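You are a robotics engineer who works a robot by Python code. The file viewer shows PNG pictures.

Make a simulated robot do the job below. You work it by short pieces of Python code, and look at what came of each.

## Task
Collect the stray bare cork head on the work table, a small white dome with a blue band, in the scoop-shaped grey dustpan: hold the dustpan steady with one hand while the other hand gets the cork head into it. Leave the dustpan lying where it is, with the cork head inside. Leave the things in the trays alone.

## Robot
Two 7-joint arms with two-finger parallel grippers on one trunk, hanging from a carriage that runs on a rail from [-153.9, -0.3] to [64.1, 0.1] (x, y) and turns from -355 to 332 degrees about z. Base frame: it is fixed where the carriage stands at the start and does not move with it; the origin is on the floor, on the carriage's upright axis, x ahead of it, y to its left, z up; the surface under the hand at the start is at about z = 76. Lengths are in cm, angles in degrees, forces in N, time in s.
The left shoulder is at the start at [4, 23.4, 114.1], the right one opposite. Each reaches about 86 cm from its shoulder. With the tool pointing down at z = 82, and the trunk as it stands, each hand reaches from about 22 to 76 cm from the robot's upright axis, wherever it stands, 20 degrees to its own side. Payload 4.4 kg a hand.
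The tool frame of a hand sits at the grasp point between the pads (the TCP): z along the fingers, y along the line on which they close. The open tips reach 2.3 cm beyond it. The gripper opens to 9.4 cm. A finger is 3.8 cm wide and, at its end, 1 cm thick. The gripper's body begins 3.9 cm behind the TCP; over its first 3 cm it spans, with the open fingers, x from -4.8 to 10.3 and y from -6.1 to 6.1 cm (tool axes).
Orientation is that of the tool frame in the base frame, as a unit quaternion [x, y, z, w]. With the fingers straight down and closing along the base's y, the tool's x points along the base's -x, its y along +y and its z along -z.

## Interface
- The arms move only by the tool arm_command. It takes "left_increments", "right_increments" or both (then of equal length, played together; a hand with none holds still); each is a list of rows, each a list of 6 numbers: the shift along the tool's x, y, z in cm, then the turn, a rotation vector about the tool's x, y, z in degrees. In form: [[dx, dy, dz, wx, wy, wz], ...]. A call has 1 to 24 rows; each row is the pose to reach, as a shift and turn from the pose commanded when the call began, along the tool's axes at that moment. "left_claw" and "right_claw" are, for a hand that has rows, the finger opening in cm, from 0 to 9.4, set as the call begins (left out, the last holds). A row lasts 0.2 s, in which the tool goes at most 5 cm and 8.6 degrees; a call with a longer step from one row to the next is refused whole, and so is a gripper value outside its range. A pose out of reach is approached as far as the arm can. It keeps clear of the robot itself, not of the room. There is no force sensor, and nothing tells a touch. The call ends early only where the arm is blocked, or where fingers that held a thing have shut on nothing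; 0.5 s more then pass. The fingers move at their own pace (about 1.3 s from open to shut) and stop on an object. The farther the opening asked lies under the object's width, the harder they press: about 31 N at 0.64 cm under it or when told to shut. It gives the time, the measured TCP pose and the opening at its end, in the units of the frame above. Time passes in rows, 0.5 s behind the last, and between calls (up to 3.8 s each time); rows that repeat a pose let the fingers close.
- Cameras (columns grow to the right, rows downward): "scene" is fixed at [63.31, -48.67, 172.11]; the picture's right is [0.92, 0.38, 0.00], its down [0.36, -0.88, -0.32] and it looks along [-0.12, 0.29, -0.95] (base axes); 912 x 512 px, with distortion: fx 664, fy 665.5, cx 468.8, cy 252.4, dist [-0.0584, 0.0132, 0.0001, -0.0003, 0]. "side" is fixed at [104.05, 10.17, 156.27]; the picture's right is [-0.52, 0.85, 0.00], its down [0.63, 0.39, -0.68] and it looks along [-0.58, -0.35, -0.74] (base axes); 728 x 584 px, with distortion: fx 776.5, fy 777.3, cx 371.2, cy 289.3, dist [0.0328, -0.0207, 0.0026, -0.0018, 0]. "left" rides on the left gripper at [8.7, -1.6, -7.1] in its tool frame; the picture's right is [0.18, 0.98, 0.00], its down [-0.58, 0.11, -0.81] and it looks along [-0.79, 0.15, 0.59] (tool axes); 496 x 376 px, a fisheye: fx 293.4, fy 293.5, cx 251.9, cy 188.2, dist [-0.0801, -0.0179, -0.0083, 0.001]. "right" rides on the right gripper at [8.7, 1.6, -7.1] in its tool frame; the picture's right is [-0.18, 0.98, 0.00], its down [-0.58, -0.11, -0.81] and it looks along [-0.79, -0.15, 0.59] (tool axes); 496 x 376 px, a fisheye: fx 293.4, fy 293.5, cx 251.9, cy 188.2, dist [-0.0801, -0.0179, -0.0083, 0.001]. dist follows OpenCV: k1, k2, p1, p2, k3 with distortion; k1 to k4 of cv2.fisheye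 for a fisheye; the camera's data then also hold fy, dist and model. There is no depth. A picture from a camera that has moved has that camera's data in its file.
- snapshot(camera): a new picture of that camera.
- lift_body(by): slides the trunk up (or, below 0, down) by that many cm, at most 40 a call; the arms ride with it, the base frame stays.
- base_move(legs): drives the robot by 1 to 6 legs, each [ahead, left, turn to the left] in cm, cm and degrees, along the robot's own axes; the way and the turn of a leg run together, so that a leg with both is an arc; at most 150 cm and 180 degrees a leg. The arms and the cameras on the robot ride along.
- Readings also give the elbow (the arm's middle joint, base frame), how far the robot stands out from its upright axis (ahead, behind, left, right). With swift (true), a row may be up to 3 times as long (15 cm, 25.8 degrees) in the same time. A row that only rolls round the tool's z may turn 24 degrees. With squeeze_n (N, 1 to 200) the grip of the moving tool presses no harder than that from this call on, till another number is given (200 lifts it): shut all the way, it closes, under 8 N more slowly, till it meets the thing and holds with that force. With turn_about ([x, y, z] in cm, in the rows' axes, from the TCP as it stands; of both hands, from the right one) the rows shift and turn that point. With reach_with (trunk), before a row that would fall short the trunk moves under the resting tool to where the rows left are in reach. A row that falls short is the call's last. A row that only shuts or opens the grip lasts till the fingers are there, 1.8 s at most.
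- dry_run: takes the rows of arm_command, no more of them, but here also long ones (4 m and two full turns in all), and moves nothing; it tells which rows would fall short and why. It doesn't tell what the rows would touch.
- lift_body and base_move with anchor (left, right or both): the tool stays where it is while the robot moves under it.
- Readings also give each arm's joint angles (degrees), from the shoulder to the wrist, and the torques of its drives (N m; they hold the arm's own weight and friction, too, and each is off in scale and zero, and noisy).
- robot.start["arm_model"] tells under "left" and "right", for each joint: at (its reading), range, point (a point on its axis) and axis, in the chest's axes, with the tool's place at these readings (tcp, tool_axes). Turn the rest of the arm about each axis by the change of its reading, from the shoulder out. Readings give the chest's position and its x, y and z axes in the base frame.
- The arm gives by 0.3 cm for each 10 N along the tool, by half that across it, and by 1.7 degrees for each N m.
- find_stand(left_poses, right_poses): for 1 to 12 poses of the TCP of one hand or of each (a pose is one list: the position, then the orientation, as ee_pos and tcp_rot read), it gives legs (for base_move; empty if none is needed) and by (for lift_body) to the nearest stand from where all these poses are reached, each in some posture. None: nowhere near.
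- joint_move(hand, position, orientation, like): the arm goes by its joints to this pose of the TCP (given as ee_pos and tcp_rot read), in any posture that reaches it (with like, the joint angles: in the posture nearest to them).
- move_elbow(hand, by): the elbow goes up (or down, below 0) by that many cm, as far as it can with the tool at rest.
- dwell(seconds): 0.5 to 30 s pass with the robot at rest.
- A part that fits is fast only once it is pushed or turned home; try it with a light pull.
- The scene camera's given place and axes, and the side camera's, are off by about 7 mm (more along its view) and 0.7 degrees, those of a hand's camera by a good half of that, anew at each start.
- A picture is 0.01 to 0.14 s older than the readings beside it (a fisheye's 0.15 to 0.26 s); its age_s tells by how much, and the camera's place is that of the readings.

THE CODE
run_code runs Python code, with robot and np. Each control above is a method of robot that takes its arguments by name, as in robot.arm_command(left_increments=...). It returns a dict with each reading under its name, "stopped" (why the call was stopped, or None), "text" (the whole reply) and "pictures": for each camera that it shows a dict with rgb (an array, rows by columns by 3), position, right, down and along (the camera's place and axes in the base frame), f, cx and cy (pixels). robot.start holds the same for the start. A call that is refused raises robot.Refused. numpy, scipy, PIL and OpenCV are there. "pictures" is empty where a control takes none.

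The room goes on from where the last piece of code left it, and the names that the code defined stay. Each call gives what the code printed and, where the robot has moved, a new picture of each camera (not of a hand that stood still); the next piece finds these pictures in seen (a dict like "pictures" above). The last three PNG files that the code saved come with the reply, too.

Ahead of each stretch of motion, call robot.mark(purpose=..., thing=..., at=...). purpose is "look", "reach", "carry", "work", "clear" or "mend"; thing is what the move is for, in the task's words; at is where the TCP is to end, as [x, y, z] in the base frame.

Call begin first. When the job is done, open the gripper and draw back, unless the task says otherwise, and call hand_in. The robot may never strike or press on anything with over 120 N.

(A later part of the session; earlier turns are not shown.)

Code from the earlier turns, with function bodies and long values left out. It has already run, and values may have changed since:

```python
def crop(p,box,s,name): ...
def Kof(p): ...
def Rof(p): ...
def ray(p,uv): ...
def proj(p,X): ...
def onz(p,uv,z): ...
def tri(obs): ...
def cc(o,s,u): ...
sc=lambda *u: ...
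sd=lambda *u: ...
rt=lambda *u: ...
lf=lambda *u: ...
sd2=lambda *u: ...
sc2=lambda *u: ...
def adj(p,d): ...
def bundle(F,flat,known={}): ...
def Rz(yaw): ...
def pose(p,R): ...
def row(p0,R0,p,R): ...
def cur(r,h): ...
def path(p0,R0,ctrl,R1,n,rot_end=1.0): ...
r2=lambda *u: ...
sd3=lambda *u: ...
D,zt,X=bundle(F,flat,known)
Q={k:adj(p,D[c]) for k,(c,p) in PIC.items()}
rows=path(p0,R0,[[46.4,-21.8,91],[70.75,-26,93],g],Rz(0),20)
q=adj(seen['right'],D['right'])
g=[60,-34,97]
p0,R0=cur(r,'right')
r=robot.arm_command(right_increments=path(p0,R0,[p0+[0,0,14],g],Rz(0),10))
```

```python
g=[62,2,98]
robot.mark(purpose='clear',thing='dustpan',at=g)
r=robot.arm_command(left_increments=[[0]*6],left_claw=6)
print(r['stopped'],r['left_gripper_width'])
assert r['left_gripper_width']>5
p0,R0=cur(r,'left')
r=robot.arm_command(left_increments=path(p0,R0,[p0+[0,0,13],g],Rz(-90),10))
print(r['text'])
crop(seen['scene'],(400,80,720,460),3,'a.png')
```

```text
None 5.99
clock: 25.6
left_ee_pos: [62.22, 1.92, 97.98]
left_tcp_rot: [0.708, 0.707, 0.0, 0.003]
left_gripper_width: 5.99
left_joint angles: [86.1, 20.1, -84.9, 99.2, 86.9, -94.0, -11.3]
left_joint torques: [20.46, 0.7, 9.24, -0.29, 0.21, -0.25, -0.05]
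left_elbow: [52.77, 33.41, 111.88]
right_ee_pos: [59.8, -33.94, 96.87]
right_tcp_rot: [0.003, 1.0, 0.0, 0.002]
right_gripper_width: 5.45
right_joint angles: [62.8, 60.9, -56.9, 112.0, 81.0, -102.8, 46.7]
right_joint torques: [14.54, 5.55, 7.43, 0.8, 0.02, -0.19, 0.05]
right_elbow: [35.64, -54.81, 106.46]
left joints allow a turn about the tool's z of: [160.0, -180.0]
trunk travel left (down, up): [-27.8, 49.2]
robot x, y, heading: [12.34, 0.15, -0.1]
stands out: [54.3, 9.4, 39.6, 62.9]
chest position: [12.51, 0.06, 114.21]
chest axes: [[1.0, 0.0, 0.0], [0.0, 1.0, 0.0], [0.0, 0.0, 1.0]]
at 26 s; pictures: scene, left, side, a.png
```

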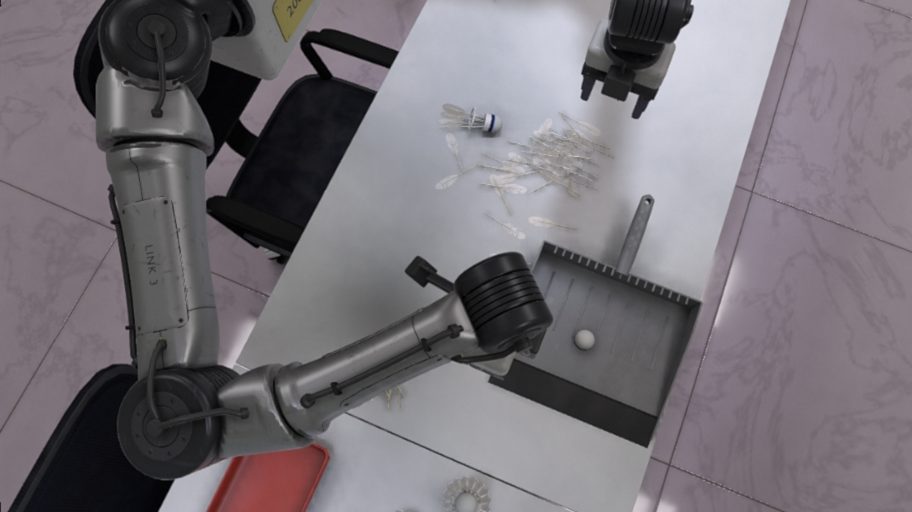

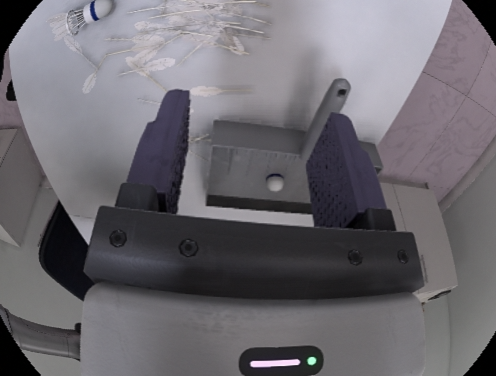

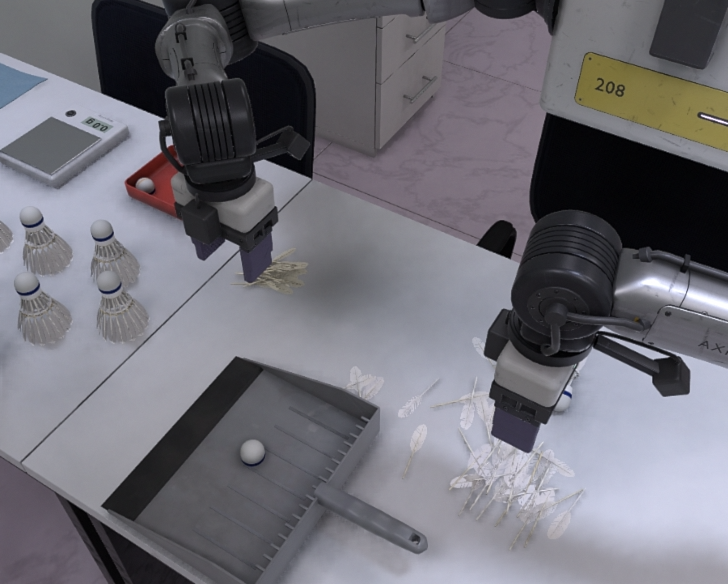

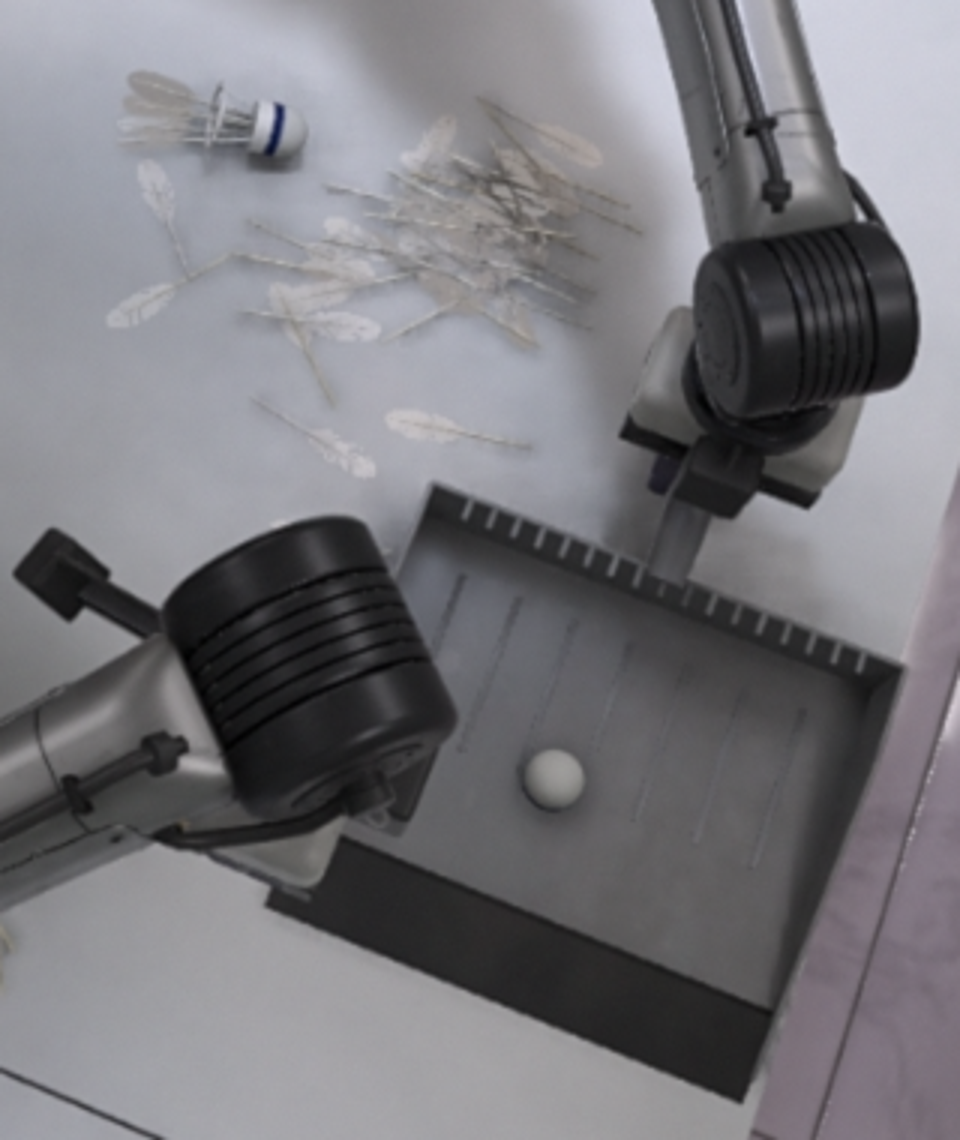

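Request:
hand_in()

```text
Handed in.
```

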